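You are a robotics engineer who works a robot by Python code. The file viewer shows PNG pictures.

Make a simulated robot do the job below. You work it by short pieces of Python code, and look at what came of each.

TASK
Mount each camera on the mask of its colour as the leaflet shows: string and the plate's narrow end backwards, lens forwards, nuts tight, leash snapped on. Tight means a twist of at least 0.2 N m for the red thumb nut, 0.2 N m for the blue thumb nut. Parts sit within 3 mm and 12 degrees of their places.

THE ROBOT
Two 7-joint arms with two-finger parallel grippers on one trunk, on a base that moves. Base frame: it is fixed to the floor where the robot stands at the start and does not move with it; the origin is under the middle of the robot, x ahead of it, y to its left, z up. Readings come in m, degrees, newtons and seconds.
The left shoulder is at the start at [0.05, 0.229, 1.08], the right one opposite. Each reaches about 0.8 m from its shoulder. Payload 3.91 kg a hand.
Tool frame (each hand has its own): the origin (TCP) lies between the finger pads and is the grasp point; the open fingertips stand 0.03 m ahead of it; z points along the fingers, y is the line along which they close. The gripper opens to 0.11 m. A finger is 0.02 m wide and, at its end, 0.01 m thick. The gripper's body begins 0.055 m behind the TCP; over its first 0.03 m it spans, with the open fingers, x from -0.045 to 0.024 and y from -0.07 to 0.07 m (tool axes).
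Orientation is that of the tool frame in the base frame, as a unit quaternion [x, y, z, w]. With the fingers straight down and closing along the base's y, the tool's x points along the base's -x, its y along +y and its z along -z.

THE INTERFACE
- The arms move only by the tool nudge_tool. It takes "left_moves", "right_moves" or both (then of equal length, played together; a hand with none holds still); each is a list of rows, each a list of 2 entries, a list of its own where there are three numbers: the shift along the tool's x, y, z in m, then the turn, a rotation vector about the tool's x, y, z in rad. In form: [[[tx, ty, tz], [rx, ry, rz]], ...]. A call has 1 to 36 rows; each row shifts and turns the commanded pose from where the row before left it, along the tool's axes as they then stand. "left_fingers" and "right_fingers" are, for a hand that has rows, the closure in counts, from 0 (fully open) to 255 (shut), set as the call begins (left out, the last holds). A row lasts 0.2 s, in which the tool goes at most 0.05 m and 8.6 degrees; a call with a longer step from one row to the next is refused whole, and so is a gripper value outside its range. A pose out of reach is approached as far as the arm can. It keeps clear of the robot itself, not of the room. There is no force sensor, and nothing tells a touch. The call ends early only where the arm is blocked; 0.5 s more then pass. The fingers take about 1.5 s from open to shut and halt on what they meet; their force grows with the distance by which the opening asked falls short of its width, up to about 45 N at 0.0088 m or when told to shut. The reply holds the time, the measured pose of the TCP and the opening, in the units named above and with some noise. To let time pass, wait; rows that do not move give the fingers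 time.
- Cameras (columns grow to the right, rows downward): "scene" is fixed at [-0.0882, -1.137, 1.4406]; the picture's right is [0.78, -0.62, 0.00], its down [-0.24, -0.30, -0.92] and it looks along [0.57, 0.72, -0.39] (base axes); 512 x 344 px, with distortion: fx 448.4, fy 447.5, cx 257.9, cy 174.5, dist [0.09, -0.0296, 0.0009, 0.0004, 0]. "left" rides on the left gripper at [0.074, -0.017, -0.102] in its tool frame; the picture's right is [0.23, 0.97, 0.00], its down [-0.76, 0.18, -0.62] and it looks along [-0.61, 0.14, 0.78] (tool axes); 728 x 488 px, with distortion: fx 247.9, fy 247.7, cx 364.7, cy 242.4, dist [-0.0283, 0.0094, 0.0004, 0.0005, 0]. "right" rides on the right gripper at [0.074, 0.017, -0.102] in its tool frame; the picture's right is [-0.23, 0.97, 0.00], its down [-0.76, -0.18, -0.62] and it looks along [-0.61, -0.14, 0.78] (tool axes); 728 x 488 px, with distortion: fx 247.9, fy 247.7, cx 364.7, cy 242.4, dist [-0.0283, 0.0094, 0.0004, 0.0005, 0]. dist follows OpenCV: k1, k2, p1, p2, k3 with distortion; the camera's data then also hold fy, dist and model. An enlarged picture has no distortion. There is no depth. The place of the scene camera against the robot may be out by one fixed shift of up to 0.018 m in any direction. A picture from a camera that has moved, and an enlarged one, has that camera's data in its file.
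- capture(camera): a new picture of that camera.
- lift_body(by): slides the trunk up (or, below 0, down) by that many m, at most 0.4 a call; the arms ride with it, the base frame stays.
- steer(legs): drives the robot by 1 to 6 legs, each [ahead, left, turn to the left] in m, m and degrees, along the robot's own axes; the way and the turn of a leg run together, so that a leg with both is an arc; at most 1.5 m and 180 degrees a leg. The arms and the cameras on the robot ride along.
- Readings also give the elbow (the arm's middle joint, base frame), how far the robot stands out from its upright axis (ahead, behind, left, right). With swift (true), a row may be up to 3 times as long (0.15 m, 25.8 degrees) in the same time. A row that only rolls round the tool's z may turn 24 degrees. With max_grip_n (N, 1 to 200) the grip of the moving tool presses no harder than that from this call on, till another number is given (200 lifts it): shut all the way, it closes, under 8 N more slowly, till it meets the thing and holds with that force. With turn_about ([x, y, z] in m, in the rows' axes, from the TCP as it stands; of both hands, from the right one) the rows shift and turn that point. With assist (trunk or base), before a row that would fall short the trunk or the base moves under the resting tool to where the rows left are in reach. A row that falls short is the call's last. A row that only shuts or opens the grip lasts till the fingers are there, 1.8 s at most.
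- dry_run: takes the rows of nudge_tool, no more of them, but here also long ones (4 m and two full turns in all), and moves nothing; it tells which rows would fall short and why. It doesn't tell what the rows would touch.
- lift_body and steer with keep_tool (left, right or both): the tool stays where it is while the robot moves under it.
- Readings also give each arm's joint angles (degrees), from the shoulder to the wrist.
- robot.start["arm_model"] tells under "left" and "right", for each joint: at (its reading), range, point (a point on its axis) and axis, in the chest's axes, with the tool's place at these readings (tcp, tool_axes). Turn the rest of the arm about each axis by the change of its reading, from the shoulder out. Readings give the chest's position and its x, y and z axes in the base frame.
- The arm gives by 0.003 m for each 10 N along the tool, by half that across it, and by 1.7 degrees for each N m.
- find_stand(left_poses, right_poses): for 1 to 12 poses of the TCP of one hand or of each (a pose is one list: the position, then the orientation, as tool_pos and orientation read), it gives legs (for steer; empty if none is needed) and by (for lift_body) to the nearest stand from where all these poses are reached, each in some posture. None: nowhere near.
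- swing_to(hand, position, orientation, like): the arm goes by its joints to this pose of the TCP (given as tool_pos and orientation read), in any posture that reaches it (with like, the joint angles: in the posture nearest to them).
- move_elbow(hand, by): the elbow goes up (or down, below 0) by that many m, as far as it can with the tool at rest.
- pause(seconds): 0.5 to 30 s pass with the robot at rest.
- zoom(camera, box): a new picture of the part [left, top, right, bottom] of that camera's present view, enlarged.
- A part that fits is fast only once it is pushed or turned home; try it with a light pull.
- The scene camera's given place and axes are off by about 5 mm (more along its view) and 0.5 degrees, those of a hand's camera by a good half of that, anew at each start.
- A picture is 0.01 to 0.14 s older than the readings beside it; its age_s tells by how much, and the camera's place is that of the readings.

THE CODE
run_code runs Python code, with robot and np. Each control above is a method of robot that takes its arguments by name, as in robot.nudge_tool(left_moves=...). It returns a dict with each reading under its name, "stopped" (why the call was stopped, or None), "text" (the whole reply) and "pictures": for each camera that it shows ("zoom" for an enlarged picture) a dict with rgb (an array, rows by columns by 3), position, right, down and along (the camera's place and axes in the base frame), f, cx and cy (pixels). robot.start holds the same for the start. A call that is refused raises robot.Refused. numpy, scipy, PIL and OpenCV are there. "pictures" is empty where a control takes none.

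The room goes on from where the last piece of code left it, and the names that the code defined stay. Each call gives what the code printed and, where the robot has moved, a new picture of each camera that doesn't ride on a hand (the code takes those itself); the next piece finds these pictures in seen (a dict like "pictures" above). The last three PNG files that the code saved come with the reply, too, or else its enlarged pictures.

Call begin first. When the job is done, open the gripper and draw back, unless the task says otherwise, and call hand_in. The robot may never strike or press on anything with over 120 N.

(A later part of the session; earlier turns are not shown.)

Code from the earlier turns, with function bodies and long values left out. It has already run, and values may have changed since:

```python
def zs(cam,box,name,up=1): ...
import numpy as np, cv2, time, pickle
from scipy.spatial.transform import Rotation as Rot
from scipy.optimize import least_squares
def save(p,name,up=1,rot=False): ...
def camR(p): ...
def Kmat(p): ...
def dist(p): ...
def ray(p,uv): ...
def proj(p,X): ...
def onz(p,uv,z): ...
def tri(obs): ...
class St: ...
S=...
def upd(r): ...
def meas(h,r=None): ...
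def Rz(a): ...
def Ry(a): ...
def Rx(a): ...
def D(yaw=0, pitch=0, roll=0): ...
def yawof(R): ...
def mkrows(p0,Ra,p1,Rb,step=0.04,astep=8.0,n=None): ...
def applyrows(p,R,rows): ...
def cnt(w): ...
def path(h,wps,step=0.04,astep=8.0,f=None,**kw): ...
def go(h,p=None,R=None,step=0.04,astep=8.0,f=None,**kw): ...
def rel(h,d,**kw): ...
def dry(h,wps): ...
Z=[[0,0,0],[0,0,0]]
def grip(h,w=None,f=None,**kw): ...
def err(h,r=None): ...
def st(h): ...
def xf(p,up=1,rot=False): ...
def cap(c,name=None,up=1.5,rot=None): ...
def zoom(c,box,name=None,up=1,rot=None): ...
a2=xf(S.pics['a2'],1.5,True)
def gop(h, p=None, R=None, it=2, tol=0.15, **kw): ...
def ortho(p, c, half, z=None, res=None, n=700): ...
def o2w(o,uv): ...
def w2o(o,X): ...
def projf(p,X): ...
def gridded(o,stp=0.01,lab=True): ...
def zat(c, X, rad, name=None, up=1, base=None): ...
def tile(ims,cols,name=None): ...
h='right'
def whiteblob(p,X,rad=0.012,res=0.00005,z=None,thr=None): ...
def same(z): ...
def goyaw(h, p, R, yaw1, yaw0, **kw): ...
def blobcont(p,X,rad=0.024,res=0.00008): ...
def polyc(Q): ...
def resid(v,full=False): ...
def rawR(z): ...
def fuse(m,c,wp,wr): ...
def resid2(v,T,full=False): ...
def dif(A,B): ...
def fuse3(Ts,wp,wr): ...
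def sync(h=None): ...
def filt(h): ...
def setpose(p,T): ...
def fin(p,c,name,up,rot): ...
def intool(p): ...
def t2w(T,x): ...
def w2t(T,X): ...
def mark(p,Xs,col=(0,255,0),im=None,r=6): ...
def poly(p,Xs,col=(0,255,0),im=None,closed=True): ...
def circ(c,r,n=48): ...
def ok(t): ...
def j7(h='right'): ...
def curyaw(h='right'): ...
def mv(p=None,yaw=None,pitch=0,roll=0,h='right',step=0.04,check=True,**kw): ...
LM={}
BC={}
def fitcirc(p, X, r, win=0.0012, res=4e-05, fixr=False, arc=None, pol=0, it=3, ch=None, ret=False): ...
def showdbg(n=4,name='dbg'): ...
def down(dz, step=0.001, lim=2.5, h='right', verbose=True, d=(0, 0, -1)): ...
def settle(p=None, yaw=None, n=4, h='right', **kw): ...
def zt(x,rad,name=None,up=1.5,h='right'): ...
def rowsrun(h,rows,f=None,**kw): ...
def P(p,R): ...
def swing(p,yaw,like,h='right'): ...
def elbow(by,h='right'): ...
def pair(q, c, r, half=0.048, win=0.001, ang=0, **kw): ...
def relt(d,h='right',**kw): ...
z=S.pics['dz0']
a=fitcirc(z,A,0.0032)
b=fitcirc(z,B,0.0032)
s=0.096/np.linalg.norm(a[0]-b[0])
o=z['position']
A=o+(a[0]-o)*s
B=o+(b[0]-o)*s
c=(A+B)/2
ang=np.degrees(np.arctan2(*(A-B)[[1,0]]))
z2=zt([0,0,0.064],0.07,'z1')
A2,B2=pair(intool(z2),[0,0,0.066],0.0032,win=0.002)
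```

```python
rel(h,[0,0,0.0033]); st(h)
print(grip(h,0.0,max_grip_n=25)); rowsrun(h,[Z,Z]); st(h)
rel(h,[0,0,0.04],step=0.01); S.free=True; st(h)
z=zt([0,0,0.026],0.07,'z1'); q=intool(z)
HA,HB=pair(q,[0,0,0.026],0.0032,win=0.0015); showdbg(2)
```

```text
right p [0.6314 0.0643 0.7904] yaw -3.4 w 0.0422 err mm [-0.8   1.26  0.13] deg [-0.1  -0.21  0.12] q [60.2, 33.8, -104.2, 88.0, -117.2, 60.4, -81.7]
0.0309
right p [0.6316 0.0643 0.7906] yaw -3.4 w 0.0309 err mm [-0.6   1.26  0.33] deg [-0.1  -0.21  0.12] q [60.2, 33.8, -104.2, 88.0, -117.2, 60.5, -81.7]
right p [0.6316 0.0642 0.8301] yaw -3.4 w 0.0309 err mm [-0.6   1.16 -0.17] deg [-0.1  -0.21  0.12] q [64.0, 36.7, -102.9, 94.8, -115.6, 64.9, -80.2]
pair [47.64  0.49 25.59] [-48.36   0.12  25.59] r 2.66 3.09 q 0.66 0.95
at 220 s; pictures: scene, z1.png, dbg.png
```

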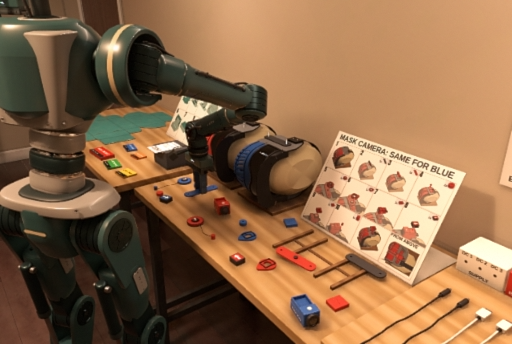

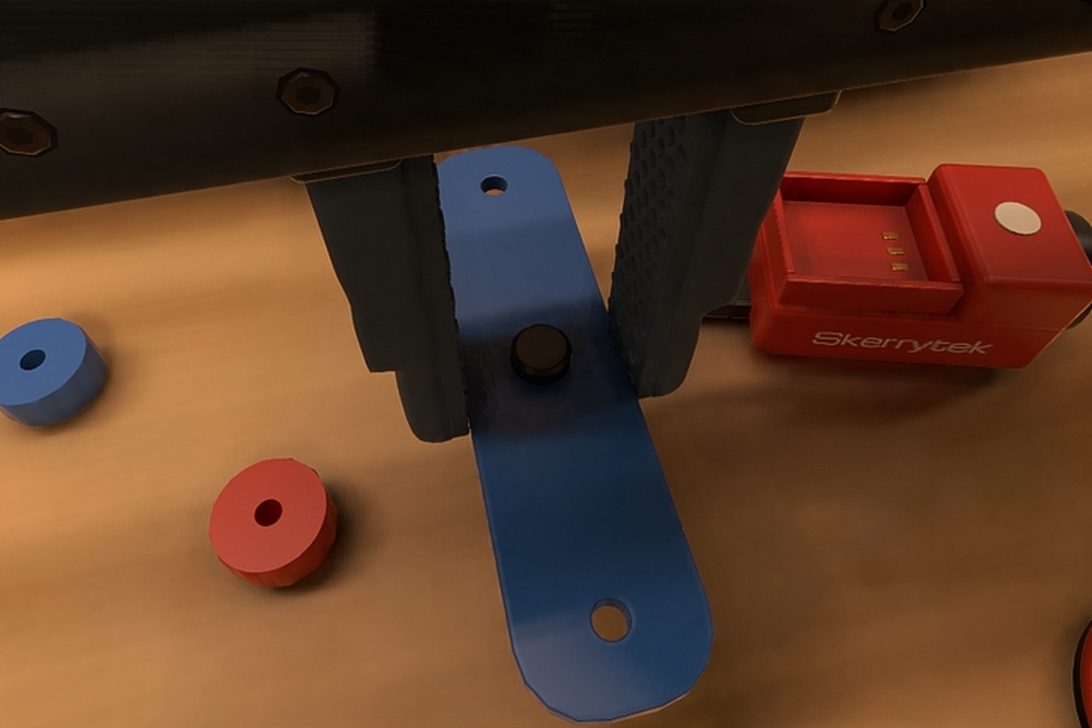

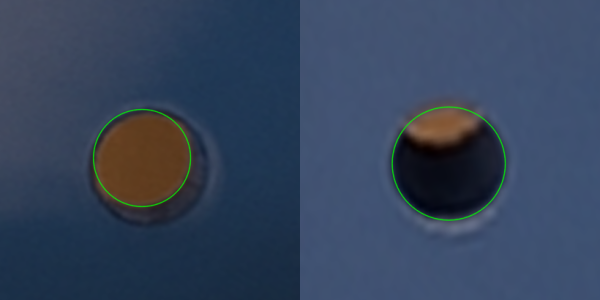

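```python
mv([0.62,0.06,1.08]); mv([0.87,-0.0712,1.08],-93.4)
settle([0.879,-0.0726,1.024],-93.4,n=6); st(h)
z=zt([0,-0.01,0.03],0.065,'z1'); q=intool(z)
HA,HB=pair(q,[-0.0005,0,0.0256],0.0032,win=0.0008)
SA,SB=pair(q,w2t(z['T'],(LM['b1']+LM['b2'])/2),0.0015,win=0.0012,pol=-1); showdbg(4)
print(t2w(z['T'],SA),t2w(z['T'],SB))
```

```text
right p [ 0.879  -0.0722  1.0247] yaw -93.5 w 0.0309 err mm [0.  0.4 0.7] deg [-0.    0.   -0.09] q [82.9, 51.1, -89.2, 65.4, -92.1, 83.9, -42.1]
pair [46.86 -0.08 26.48] [-49.14  -0.02  26.48] r 3.30 3.24 q 0.92 0.96
pair [ 48.48 -23.12  35.29] [-47.52 -22.81  35.29] r 1.55 1.53 q 1.00 1.00
[ 0.8586 -0.0232  0.9891] [ 0.853  -0.119   0.9891]
at 229 s; pictures: scene, z1.png, dbg.png
```

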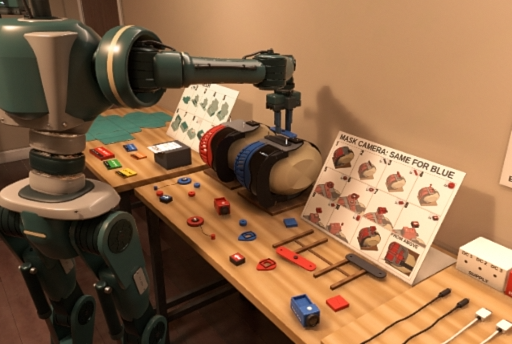

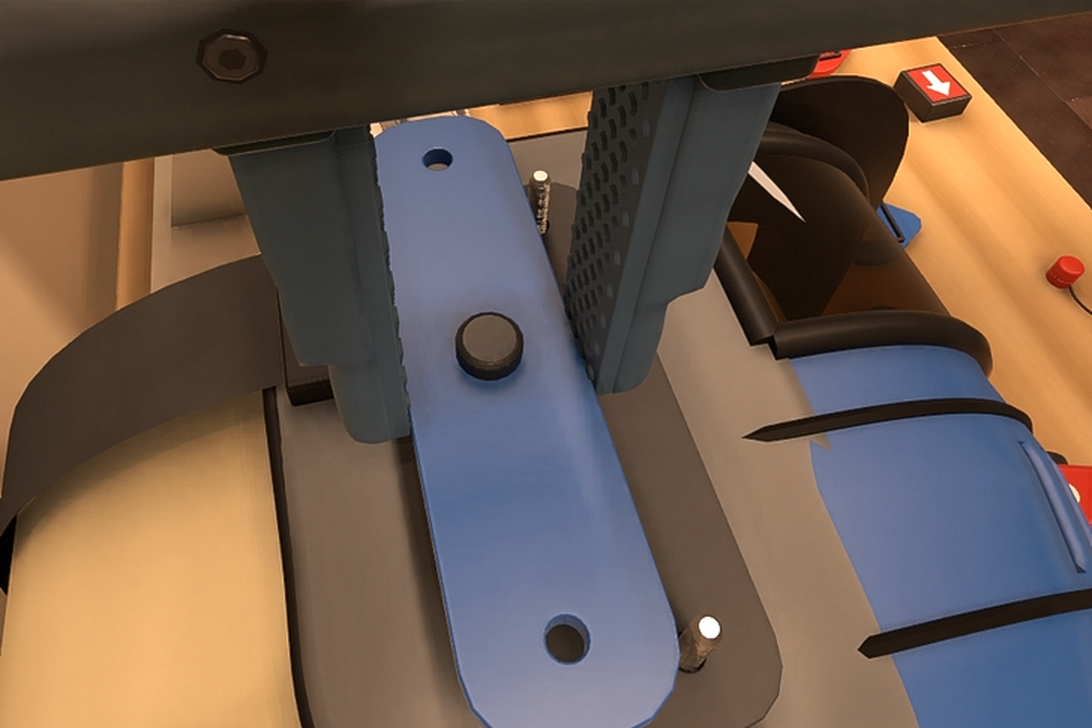

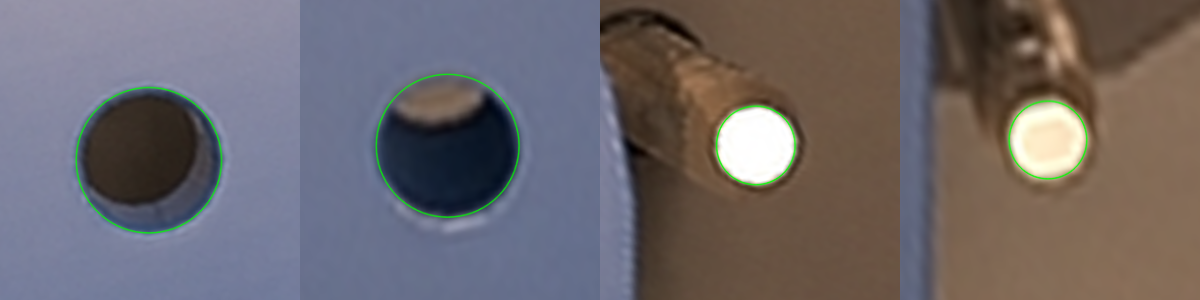

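```python
S.free=False
d=(SA+SB)/2-(HA+HB)/2; d[2]=0; d[0]-=0.0002; relt(d,step=0.01); relt([0,0,0.0033]); st(h)
def look_stud(HA,dz):
    z=zt([0.048,0,0.028],0.012); q=intool(z)
    s=fitcirc(q,HA+[0,0,dz],0.0015,win=0.0012,pol=-1); e=s[0]-HA; print('stud off',(e*1000).round(2),s[1:],); return e
e=look_stud(HA,0.0056)
if np.linalg.norm(e[:2])>0.0005:
    relt([e[0]*0.7,e[1]*0.7,0]); e=look_stud(HA,0.0056)
showdbg(2)
```

```text
right p [ 0.8558 -0.0691  1.0207] yaw -93.1 w 0.0309 err mm [-0.41  0.73  0.  ] deg [-0.08  0.08  0.32] q [82.3, 53.9, -89.3, 73.0, -92.7, 83.4, -37.8]
stud off [-0.56 -0.    5.6 ] (np.float64(0.001507487000597504), np.float64(1.0))
stud off [ 0.8  -0.31  5.6 ] (np.float64(0.001464710374034246), np.float64(0.8))
at 231 s; pictures: scene, dbg.png
```

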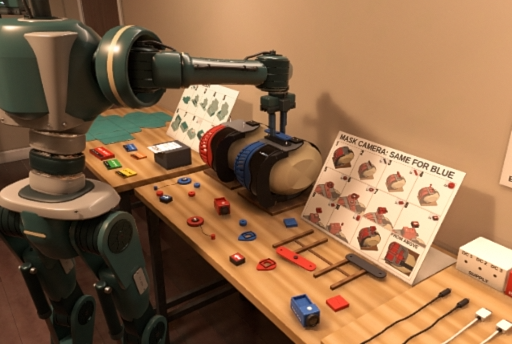

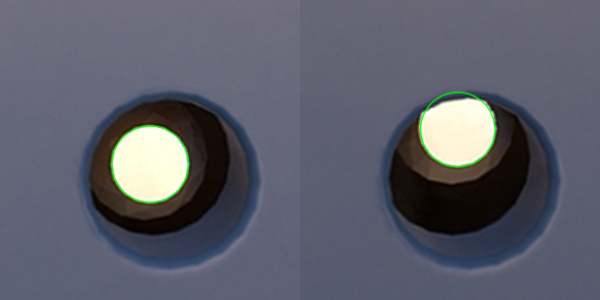

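```python
relt([0.0003,-0.0001,0]); down(0.007,lim=2.2)
z=zt([0,0,0.024],0.065,'z1')
```

```text
z:lag 1019.7:0.1 1018.7:-0.5 1017.7:0.5 1016.7:-0.5 1015.7:0.3 1014.7:1.0 1013.7:0.8 | err [-0.4 -0.8  0.8] [-0.08 -0.08  0.48]
at 235 s; pictures: scene, z1.png
```

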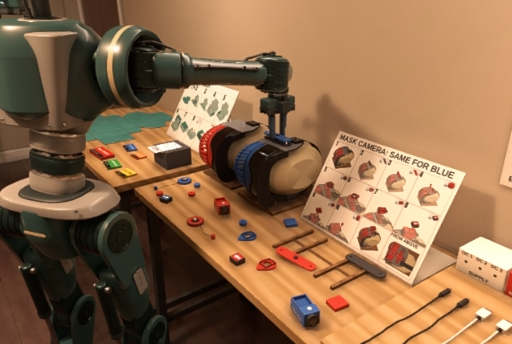

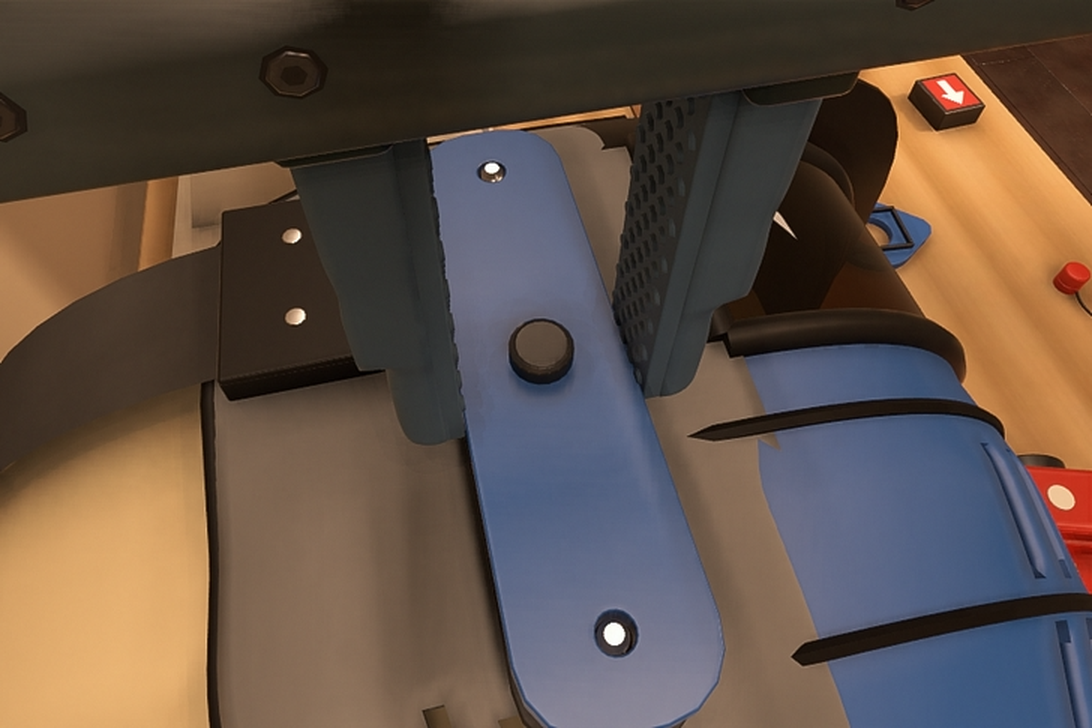

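```python
lag=down(0.016,lim=1.9)
rel(h,[0,0,0.0015]); grip(h,0.041); rel(h,[0,0,0.04],step=0.02); S.free=True
z=zt([0,0,0.066],0.07,'z1')
mv([0.845,-0.07,1.06],-3.4); grip(h,0.11); z=zat(h,[0.856,-0.071,0.976],0.05,'z2',1.5)
```

```text
z:lag 1012.7:0.7 1011.7:1.6 1010.7:-0.1 1009.7:-0.8 1008.7:-0.5 1007.7:-1.0 1006.7:-0.1 1005.7:-0.2 1004.7:0.3 1003.7:0.5 1002.7:1.0 1001.7:1.8 1000.7:2.7 | err [0.3 0.  2.7] [-0.16  0.    0.48]
at 247 s; pictures: scene, z1.png, z2.png
```

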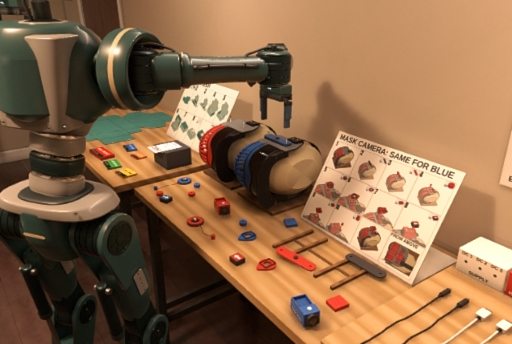

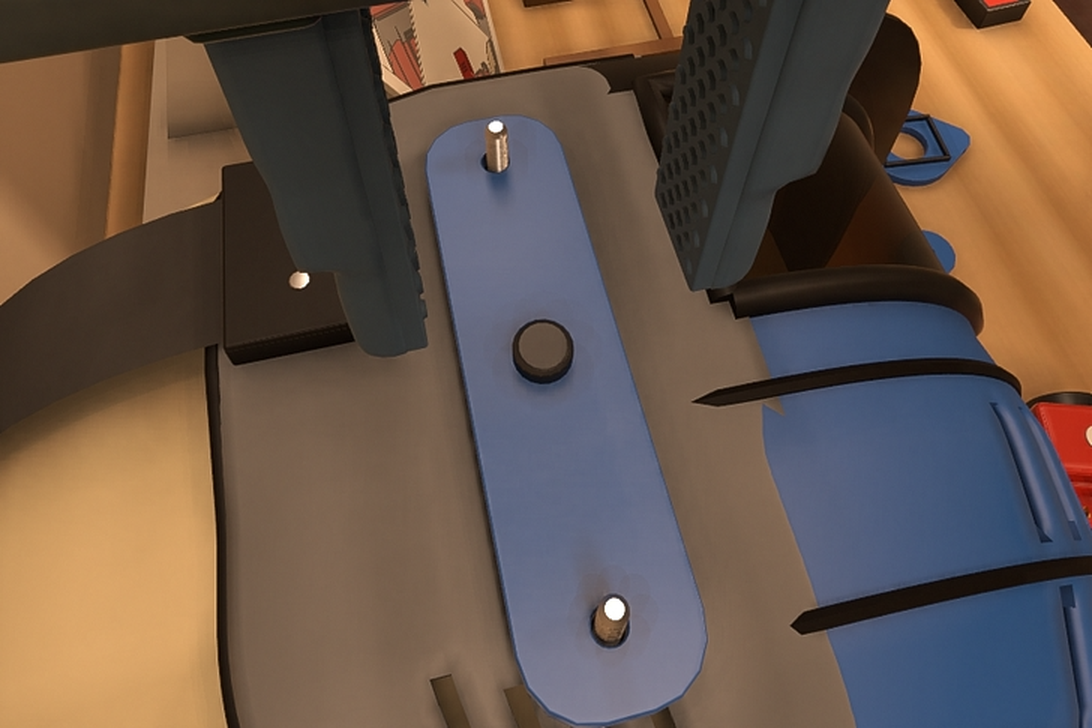

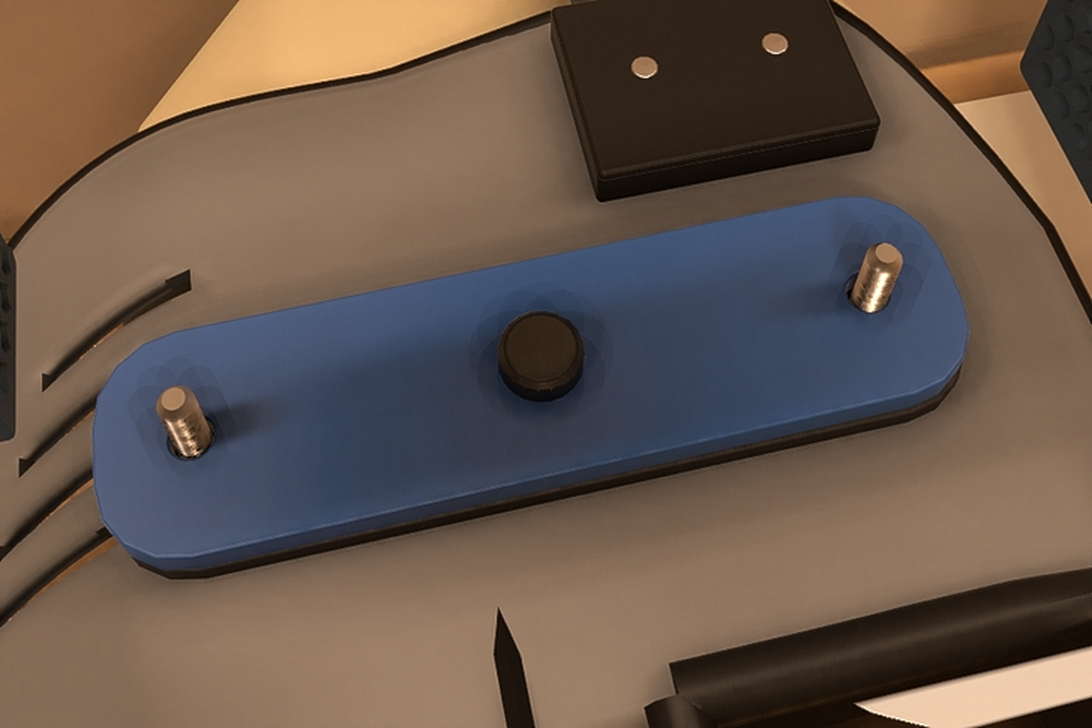

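```python
N1=onz(S.pics['d0'],(826,384),0.772); N2=onz(S.pics['d0'],(423,418),0.772); print(N1,N2)
mv([0.80,-0.07,1.08]); mv([N1[0],N1[1],1.08],0); grip(h,0.05); settle([N1[0],N1[1],0.84],0); st(h)
n0=zat(h,N1,0.025,'n0',1.5)
mv(None,-90); n1=zat(h,N1,0.025,'n1',1.5)
```

```text
[ 0.6445 -0.1567  0.772 ] [0.6846 0.1762 0.772 ]
right p [ 0.6449 -0.157   0.841 ] yaw 0.0 w 0.0497 err mm [ 0.43 -0.25  1.  ] deg [ 0.11 -0.11 -0.  ] q [60.4, 73.7, -106.4, 111.0, -118.6, 52.7, -101.6]
note: off by [ 3.2 19.6  0.8]
at 259 s; pictures: scene, n0.png, n1.png
```

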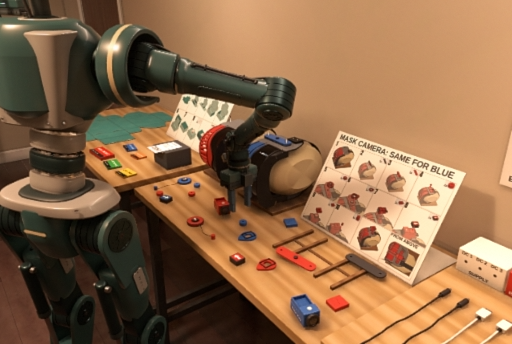

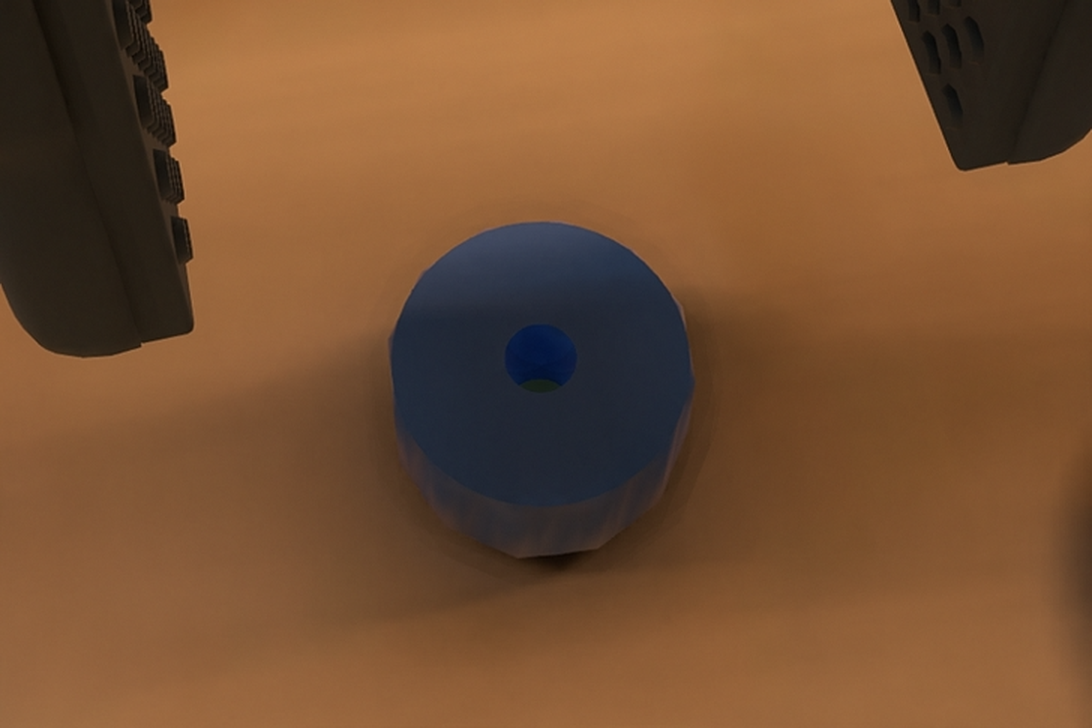

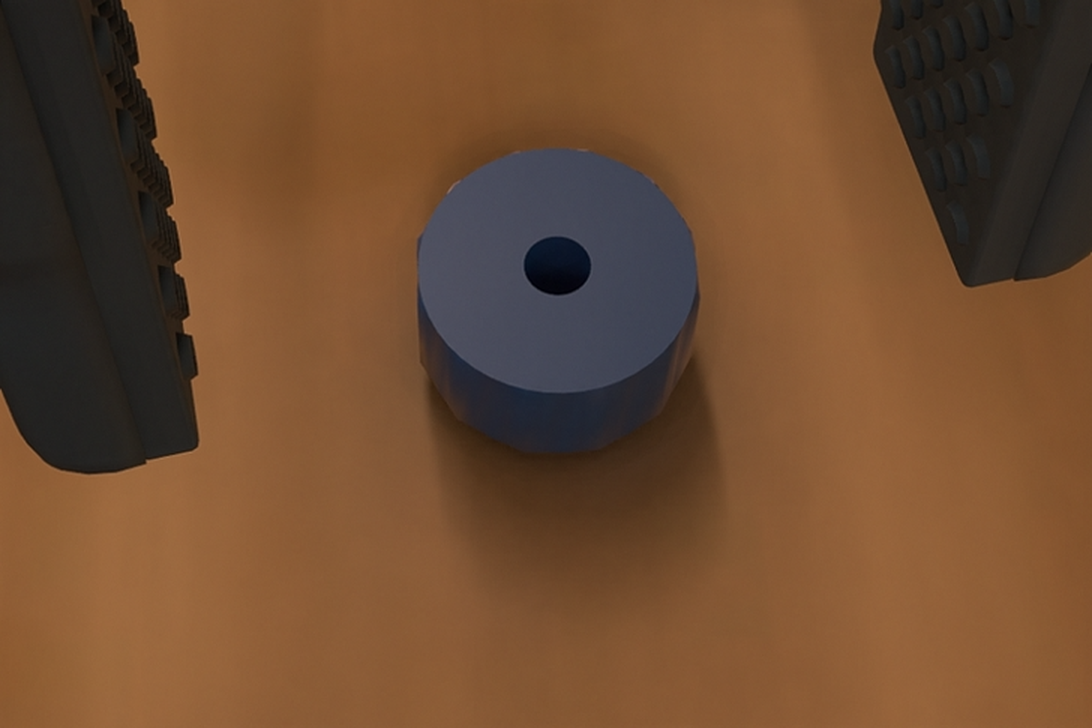

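```python
print(S.last['text']); print(S.cmd[h]); st(h)
zoom('scene',[180,100,330,230],'z1',2); cap(h,'z2')
```

```text
time: 259.0
left_tool_pos: [0.2733, 0.5237, 1.2954]
left_orientation: [-0.258, 0.966, 0.0, -0.001]
left_width: 0.1098
left_joint angles: [169.0, 77.0, -137.0, 107.7, -66.2, 114.9, -150.8]
left_elbow: [0.0064, 0.495, 1.3532]
right_tool_pos: [0.6477, -0.1371, 0.8408]
right_orientation: [0.679, 0.734, -0.017, 0.005]
right_width: 0.0497
right_joint angles: [56.3, 70.6, -99.5, 109.9, -117.7, 58.3, -15.9]
right_elbow: [0.5851, -0.3728, 1.2038]
right joints allow a turn about the tool's z of: [190.0, -160.0]
trunk travel left (down, up): [-0.494, 0.009]
robot x, y, heading: [0.202, 0.0001, 30.0]
stands out: [0.395, 0.295, 0.596, 0.577]
chest position: [0.1997, 0.0037, 1.2753]
chest axes: [[0.8657, 0.5006, -0.0027], [-0.5006, 0.8657, -0.0025], [0.0011, 0.0035, 1.0]]
(array([ 0.6445, -0.1567,  0.84  ]), array([[ 0.,  1., -0.],
       [ 1., -0., -0.],
       [ 0., -0., -1.]]))
right p [ 0.6477 -0.1371  0.8408] yaw -85.6 w 0.0497 err mm [ 3.23 19.65  0.8 ] deg [-1.78  0.97  4.46] q [56.3, 70.6, -99.5, 109.9, -117.7, 58.3, -15.9]
at 259 s; pictures: z1.png, z2.png
```

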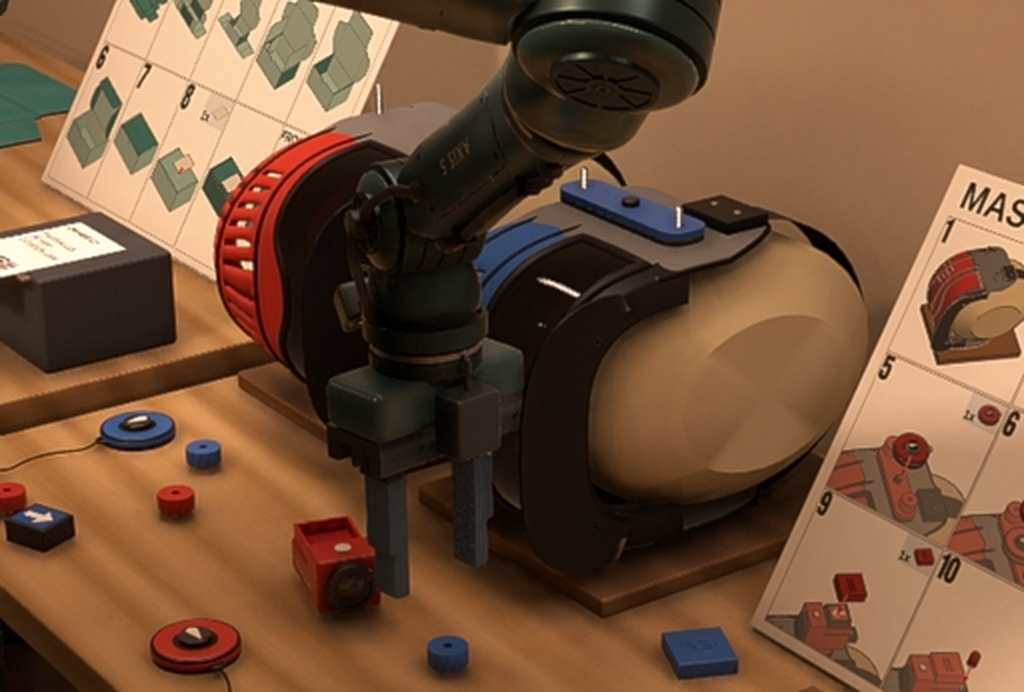

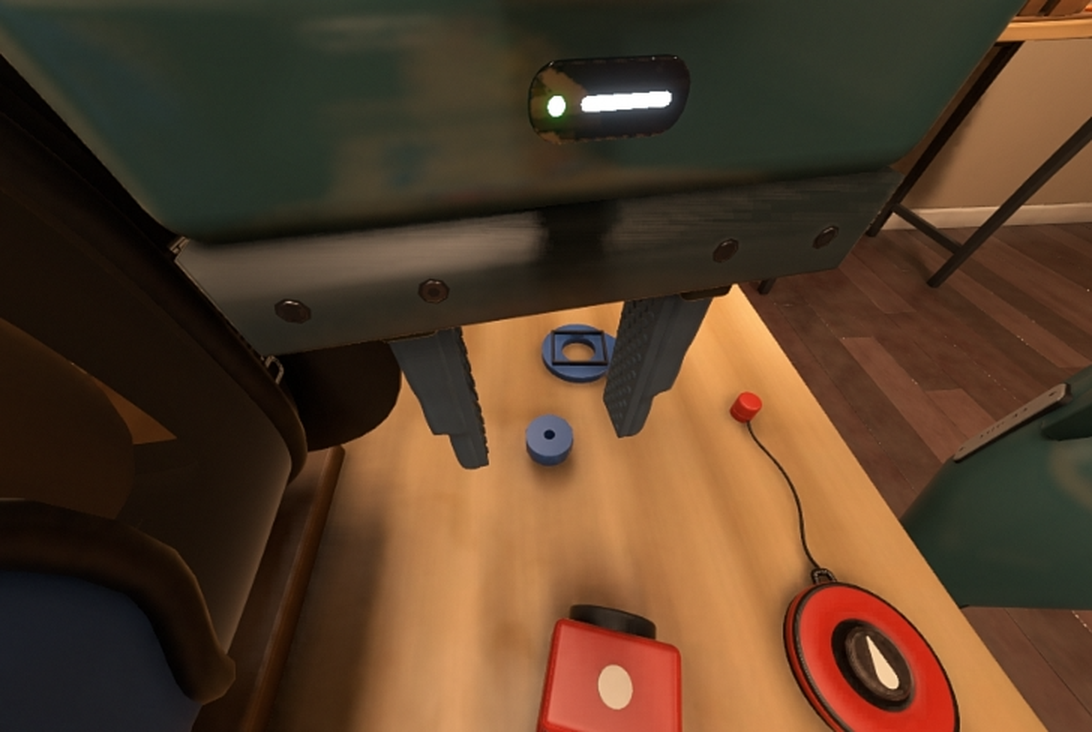

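```python
S.free=False
go(h,[0.635,-0.15,0.84],D(-60)); st(h)
go(h,[0.62,-0.1567,0.85],D(0)); st(h); S.yaw=0; S.free=True
z=zoom('scene',[190,110,330,215],'z1',2)
mv([0.62,-0.1567,1.08],0); settle([0.83,-0.07,1.07],0); z=zat(h,[0.856,-0.071,0.976],0.06,'z2',1.5); save(mark(z,[LM[k] for k in ['b1','b2','rv1','rv2']]),'z2.png')
```

```text
right p [ 0.6345 -0.1502  0.84  ] yaw -59.6 w 0.0497 err mm [-0.5 -0.2  0. ] deg [-0.16 -0.04  0.41] q [58.7, 73.1, -104.8, 112.6, -120.3, 54.3, -39.6]
right p [ 0.621  -0.1576  0.8486] yaw 0.2 w 0.0497 err mm [ 1.  -0.9 -1.4] deg [0.11 0.23 0.23] q [61.0, 75.9, -107.7, 116.7, -121.5, 54.2, -97.9]
at 268 s; pictures: scene, z1.png, z2.png
```

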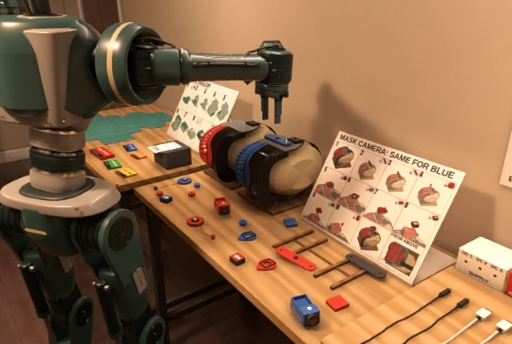

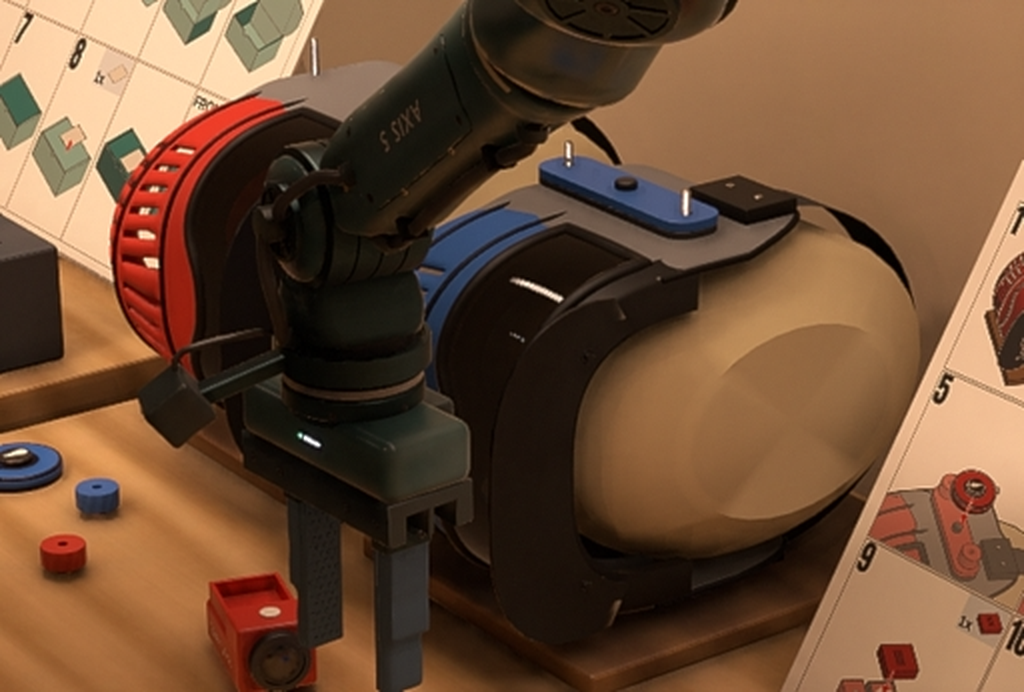

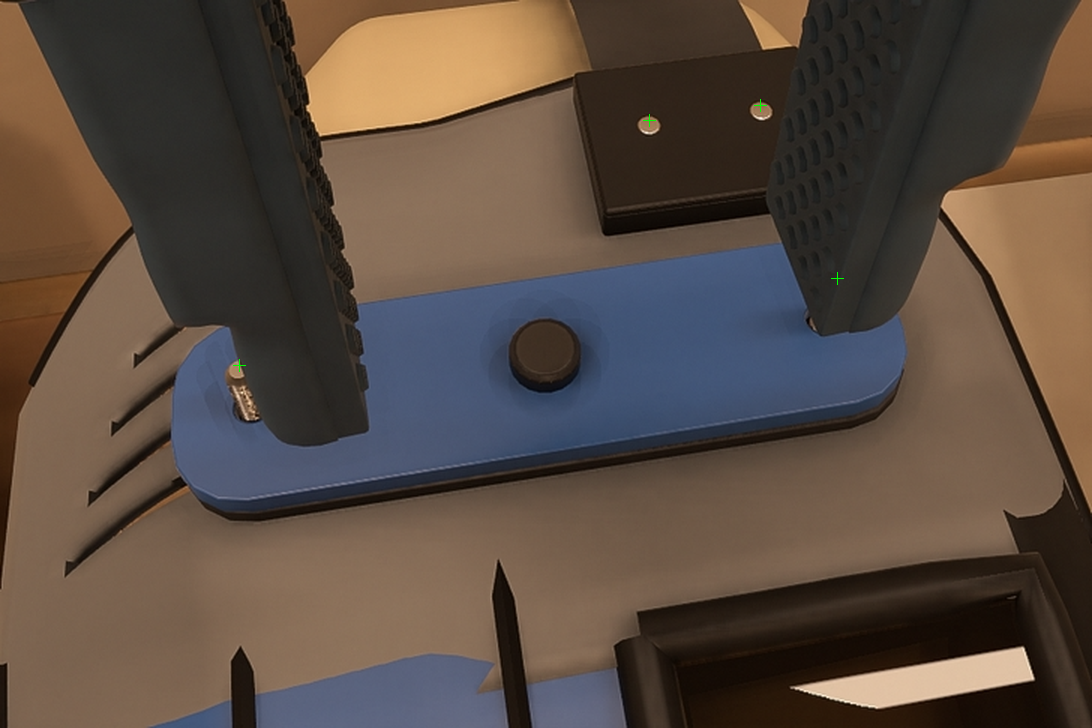

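```python
grip(h,0.11)
mv([0.775,-0.12,1.12],0); pa=cap(h,None,1.5)
mv([0.775,0.10,1.12],0); pb=cap(h,None,1.5)
save(gridded(ortho(pa,[0.74,-0.10,0.867],(0.1,0.2),n=1100),0.02),'o1.png')
save(gridded(ortho(pb,[0.74,0.14,0.867],(0.1,0.2),n=1100),0.02),'o2.png')
ps=cap('scene',None,2)
print('leaflet',tri([(ps,(682,262)),(S.pics['m0'],(800,240))]))
print(onz(a2,(599,513),0.76),onz(a2,(881,463),0.76), tri([(ps,(931,345)),(a2,(899,249))]))
print('box',onz(S.pics['d0'],(155,495),0.77),onz(S.pics['d0'],(217,369),0.77),onz(S.pics['d0'],(240,480),0.76),onz(S.pics['d0'],(150,720),0.76))
```

```text
leaflet (array([ 0.9314, -0.2643,  1.0324]), array([0.002, 0.002]))
[ 0.8084 -0.2409  0.76  ] [ 0.7759 -0.6616  0.76  ] (array([ 0.919 , -0.6615,  1.0247]), array([0.0008, 0.0008]))
box [0.6625 0.3591 0.77  ] [0.7751 0.353  0.77  ] [0.6674 0.3119 0.76  ] [0.5385 0.3204 0.76  ]
at 272 s; pictures: scene, o1.png, o2.png
```

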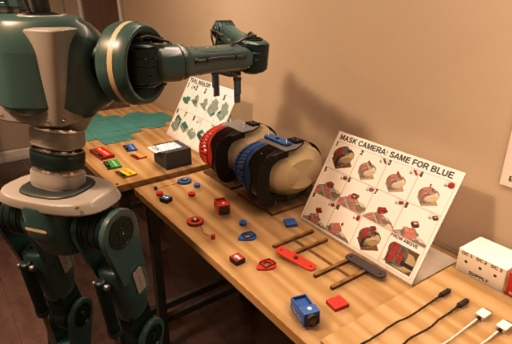

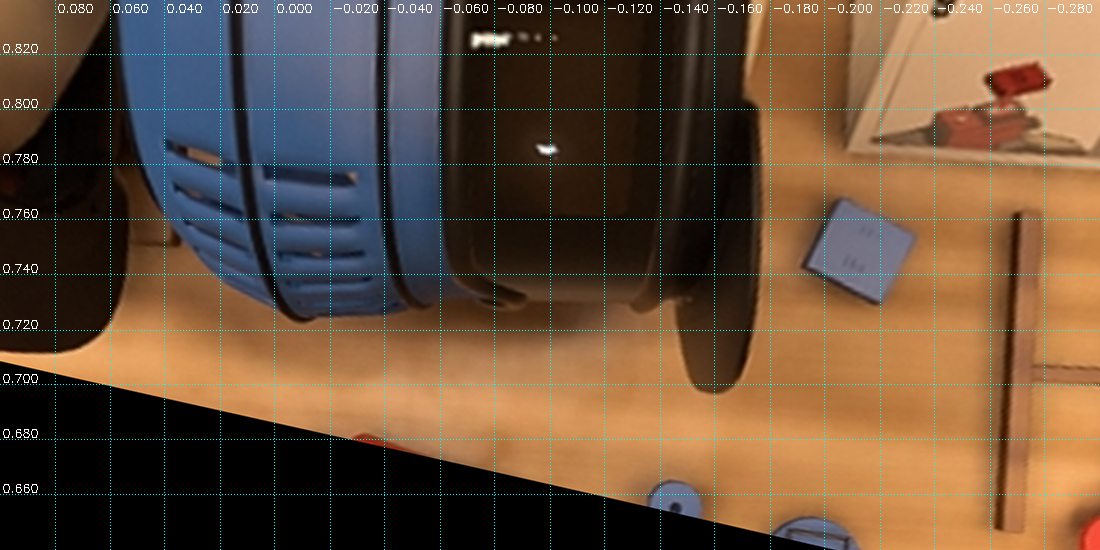

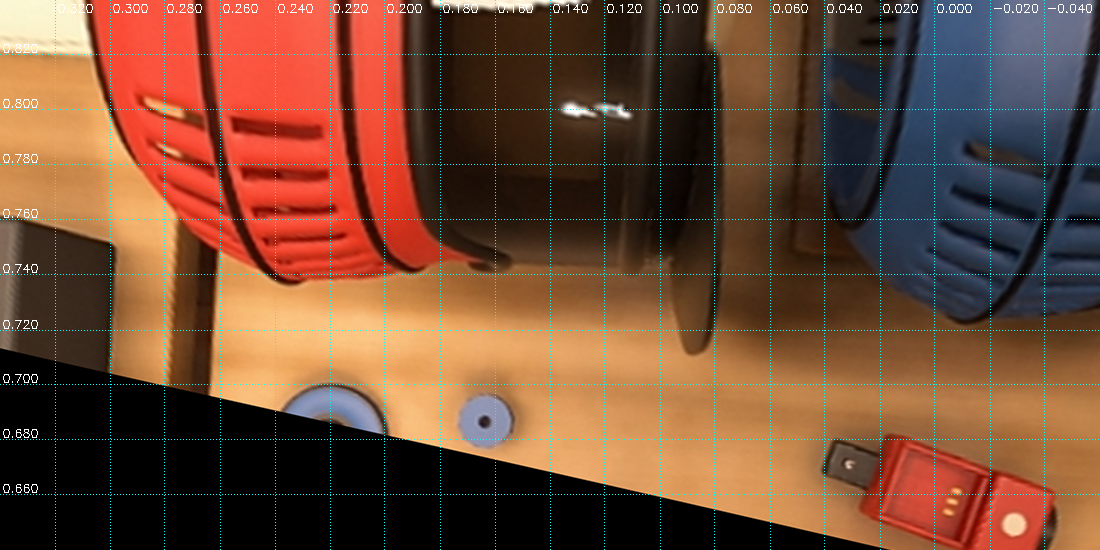

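```python
mv([0.62,-0.05,1.12],-30)
sA=zoom('scene',[190,110,330,215],'sA',2); sB=zoom('scene',[225,235,385,340],'sB',2)
sC=zoom('scene',[150,0,300,125],'sC',2)
print(sB['f'],sB['cx'])
```

```text
2891.2 212.1
at 274 s; pictures: scene, sA.png, sB.png, sC.png
```

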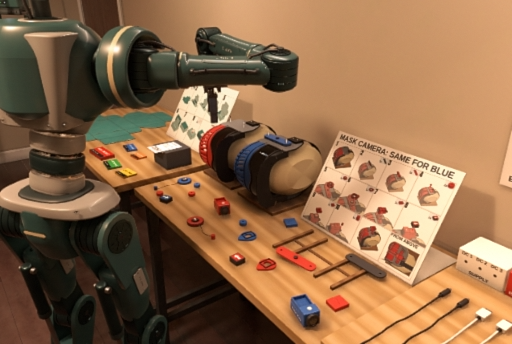

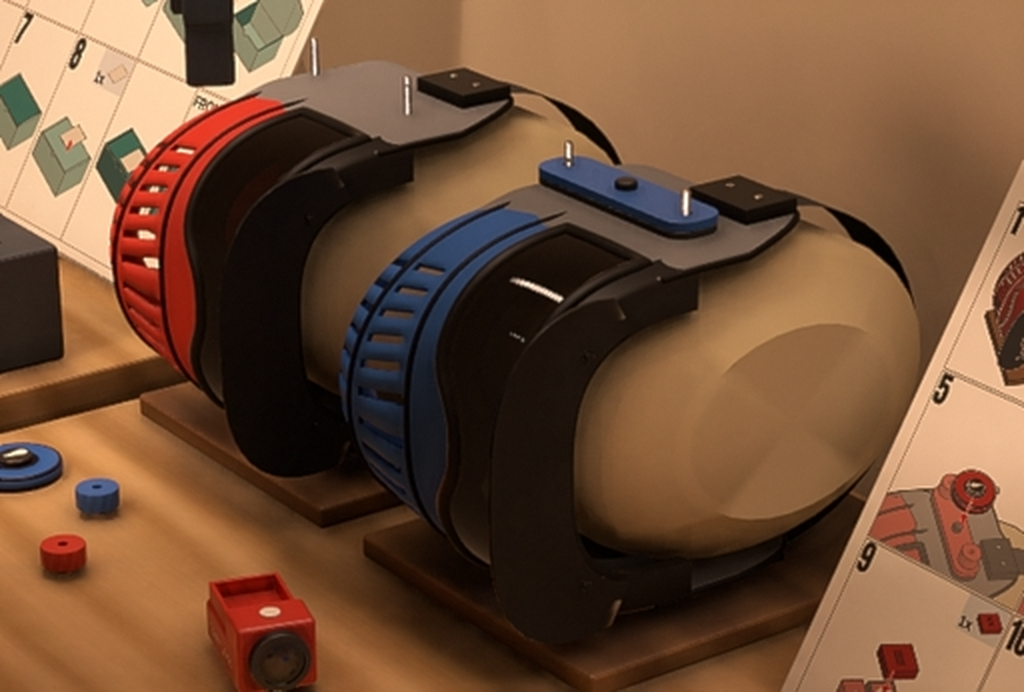

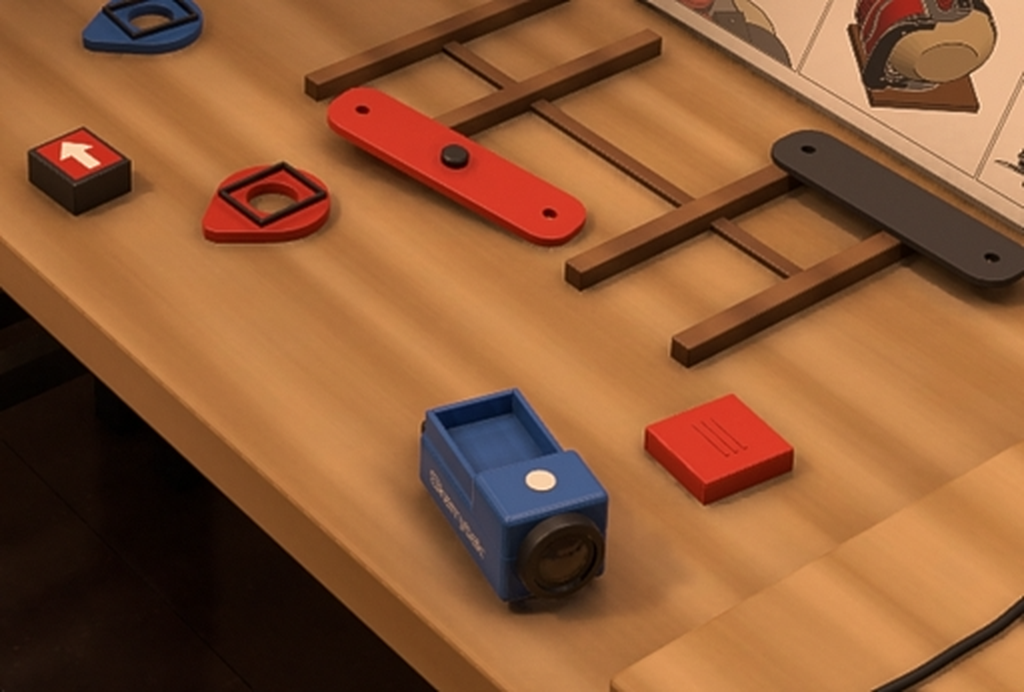

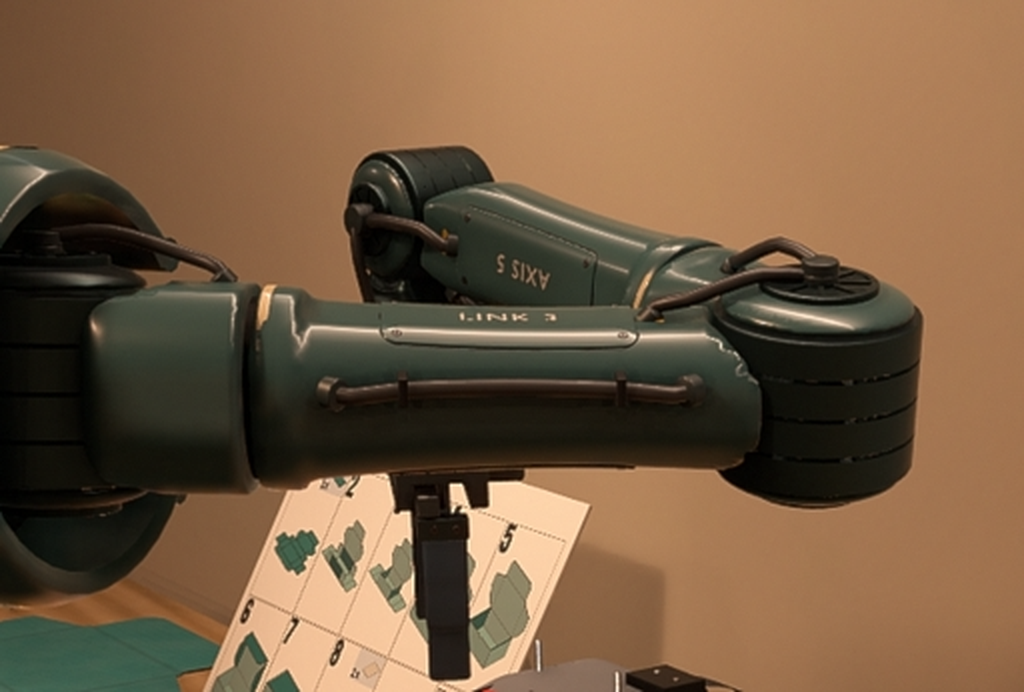

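```python
LM['b1']=np.array([0.8585,-0.0234,0.9892]); LM['b2']=np.array([0.8529,-0.1192,0.9892])
so=[(sA,(568.5,143),LM['b1']),(sA,(686,192),LM['b2']),(sA,(731,185),LM['rv1']),(sA,(757,192),LM['rv2']),(sB,(78,153),[0.5121,-0.3035,0.7763]),(sB,(540.5,480),BC['dot']),(sB,(809,149),[0.7530,-0.4921,0.774]),(sB,(992,257.5),[0.7495,-0.5876,0.774]),(sB,(305,79),[0.6335,-0.3095,0.770])]
so=so[:-1]
def scfix(p,v):
    q=dict(p);R=Rot.from_rotvec(v[3:]).as_matrix()@camR(p);q['position']=np.array(p['position'])+v[:3];q['right'],q['down'],q['along']=R.T;return q
def rs(v): return np.concatenate([np.concatenate([proj(scfix(p,v),X)-uv for p,uv,X in so]),v[:3]/0.015*1.5,v[3:]/0.009*1.5])
s=least_squares(rs,np.zeros(6),x_scale=0.01); print(s.x,s.fun.round(1)); S.scv=s.x
_fin=fin
def fin(p,c,name,up,rot):
    if c=='scene': p=scfix(p,S.scv)
    return _fin(p,c,name,up,rot)
def boxpts(x0,x1,y0,y1,z0,z1,s=0.008):
    g=[np.linspace(a,b,max(2,int(np.ceil((b-a)/s))+1)) for a,b in ((x0,x1),(y0,y1),(z0,z1))]
    G=np.stack(np.meshgrid(*g,indexing='ij'),-1).reshape(-1,3)
    m=np.zeros(len(G),bool)
    for k,(a,b) in enumerate(((x0,x1),(y0,y1),(z0,z1))): m|=np.isclose(G[:,k],a)|np.isclose(G[:,k],b)
    return G[m]
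HB_=[(-0.045,0.024,-0.07,0.07,-0.085,-0.055),(-0.055,0.028,-0.072,0.072,-0.115,-0.085),(-0.042,0.042,-0.042,0.042,-0.23,-0.115),(0.062,0.105,-0.002,0.042,-0.135,-0.088)]
def drawbox(p,T,b,im,col=(0,255,0)):
    x0,x1,y0,y1,z0,z1=b
    for z in (z0,z1): im=poly(p,t2w(T,[[x0,y0,z],[x1,y0,z],[x1,y1,z],[x0,y1,z]]),im=im,col=col)
    for x in (x0,x1):
        for y in (y0,y1): im=poly(p,t2w(T,[[x,y,z0],[x,y,z1]]),im=im,col=col)
    return im
mv([0.56,-0.28,1.05],-38); mv([0.56,-0.28,0.90],-38)
z=zat('scene',[0.56,-0.28,0.99],0.13,None,2); im=None
for b in HB_: im=drawbox(z,S.cmd[h],b,im)
save(im,'z1.png')
```

```text
[ 0.0011  0.0014  0.0076  0.0009  0.0033 -0.0081] [ 0.2 -1.  -0.1 -2.6 -0.9 -0.1  1.1  4.  -0.3  0.1 -0.2  0.4  0.3  0.1 -0.1 -0.9  0.1  0.1  0.8  0.2  0.6 -1.3]
at 277 s; pictures: scene, z1.png
```

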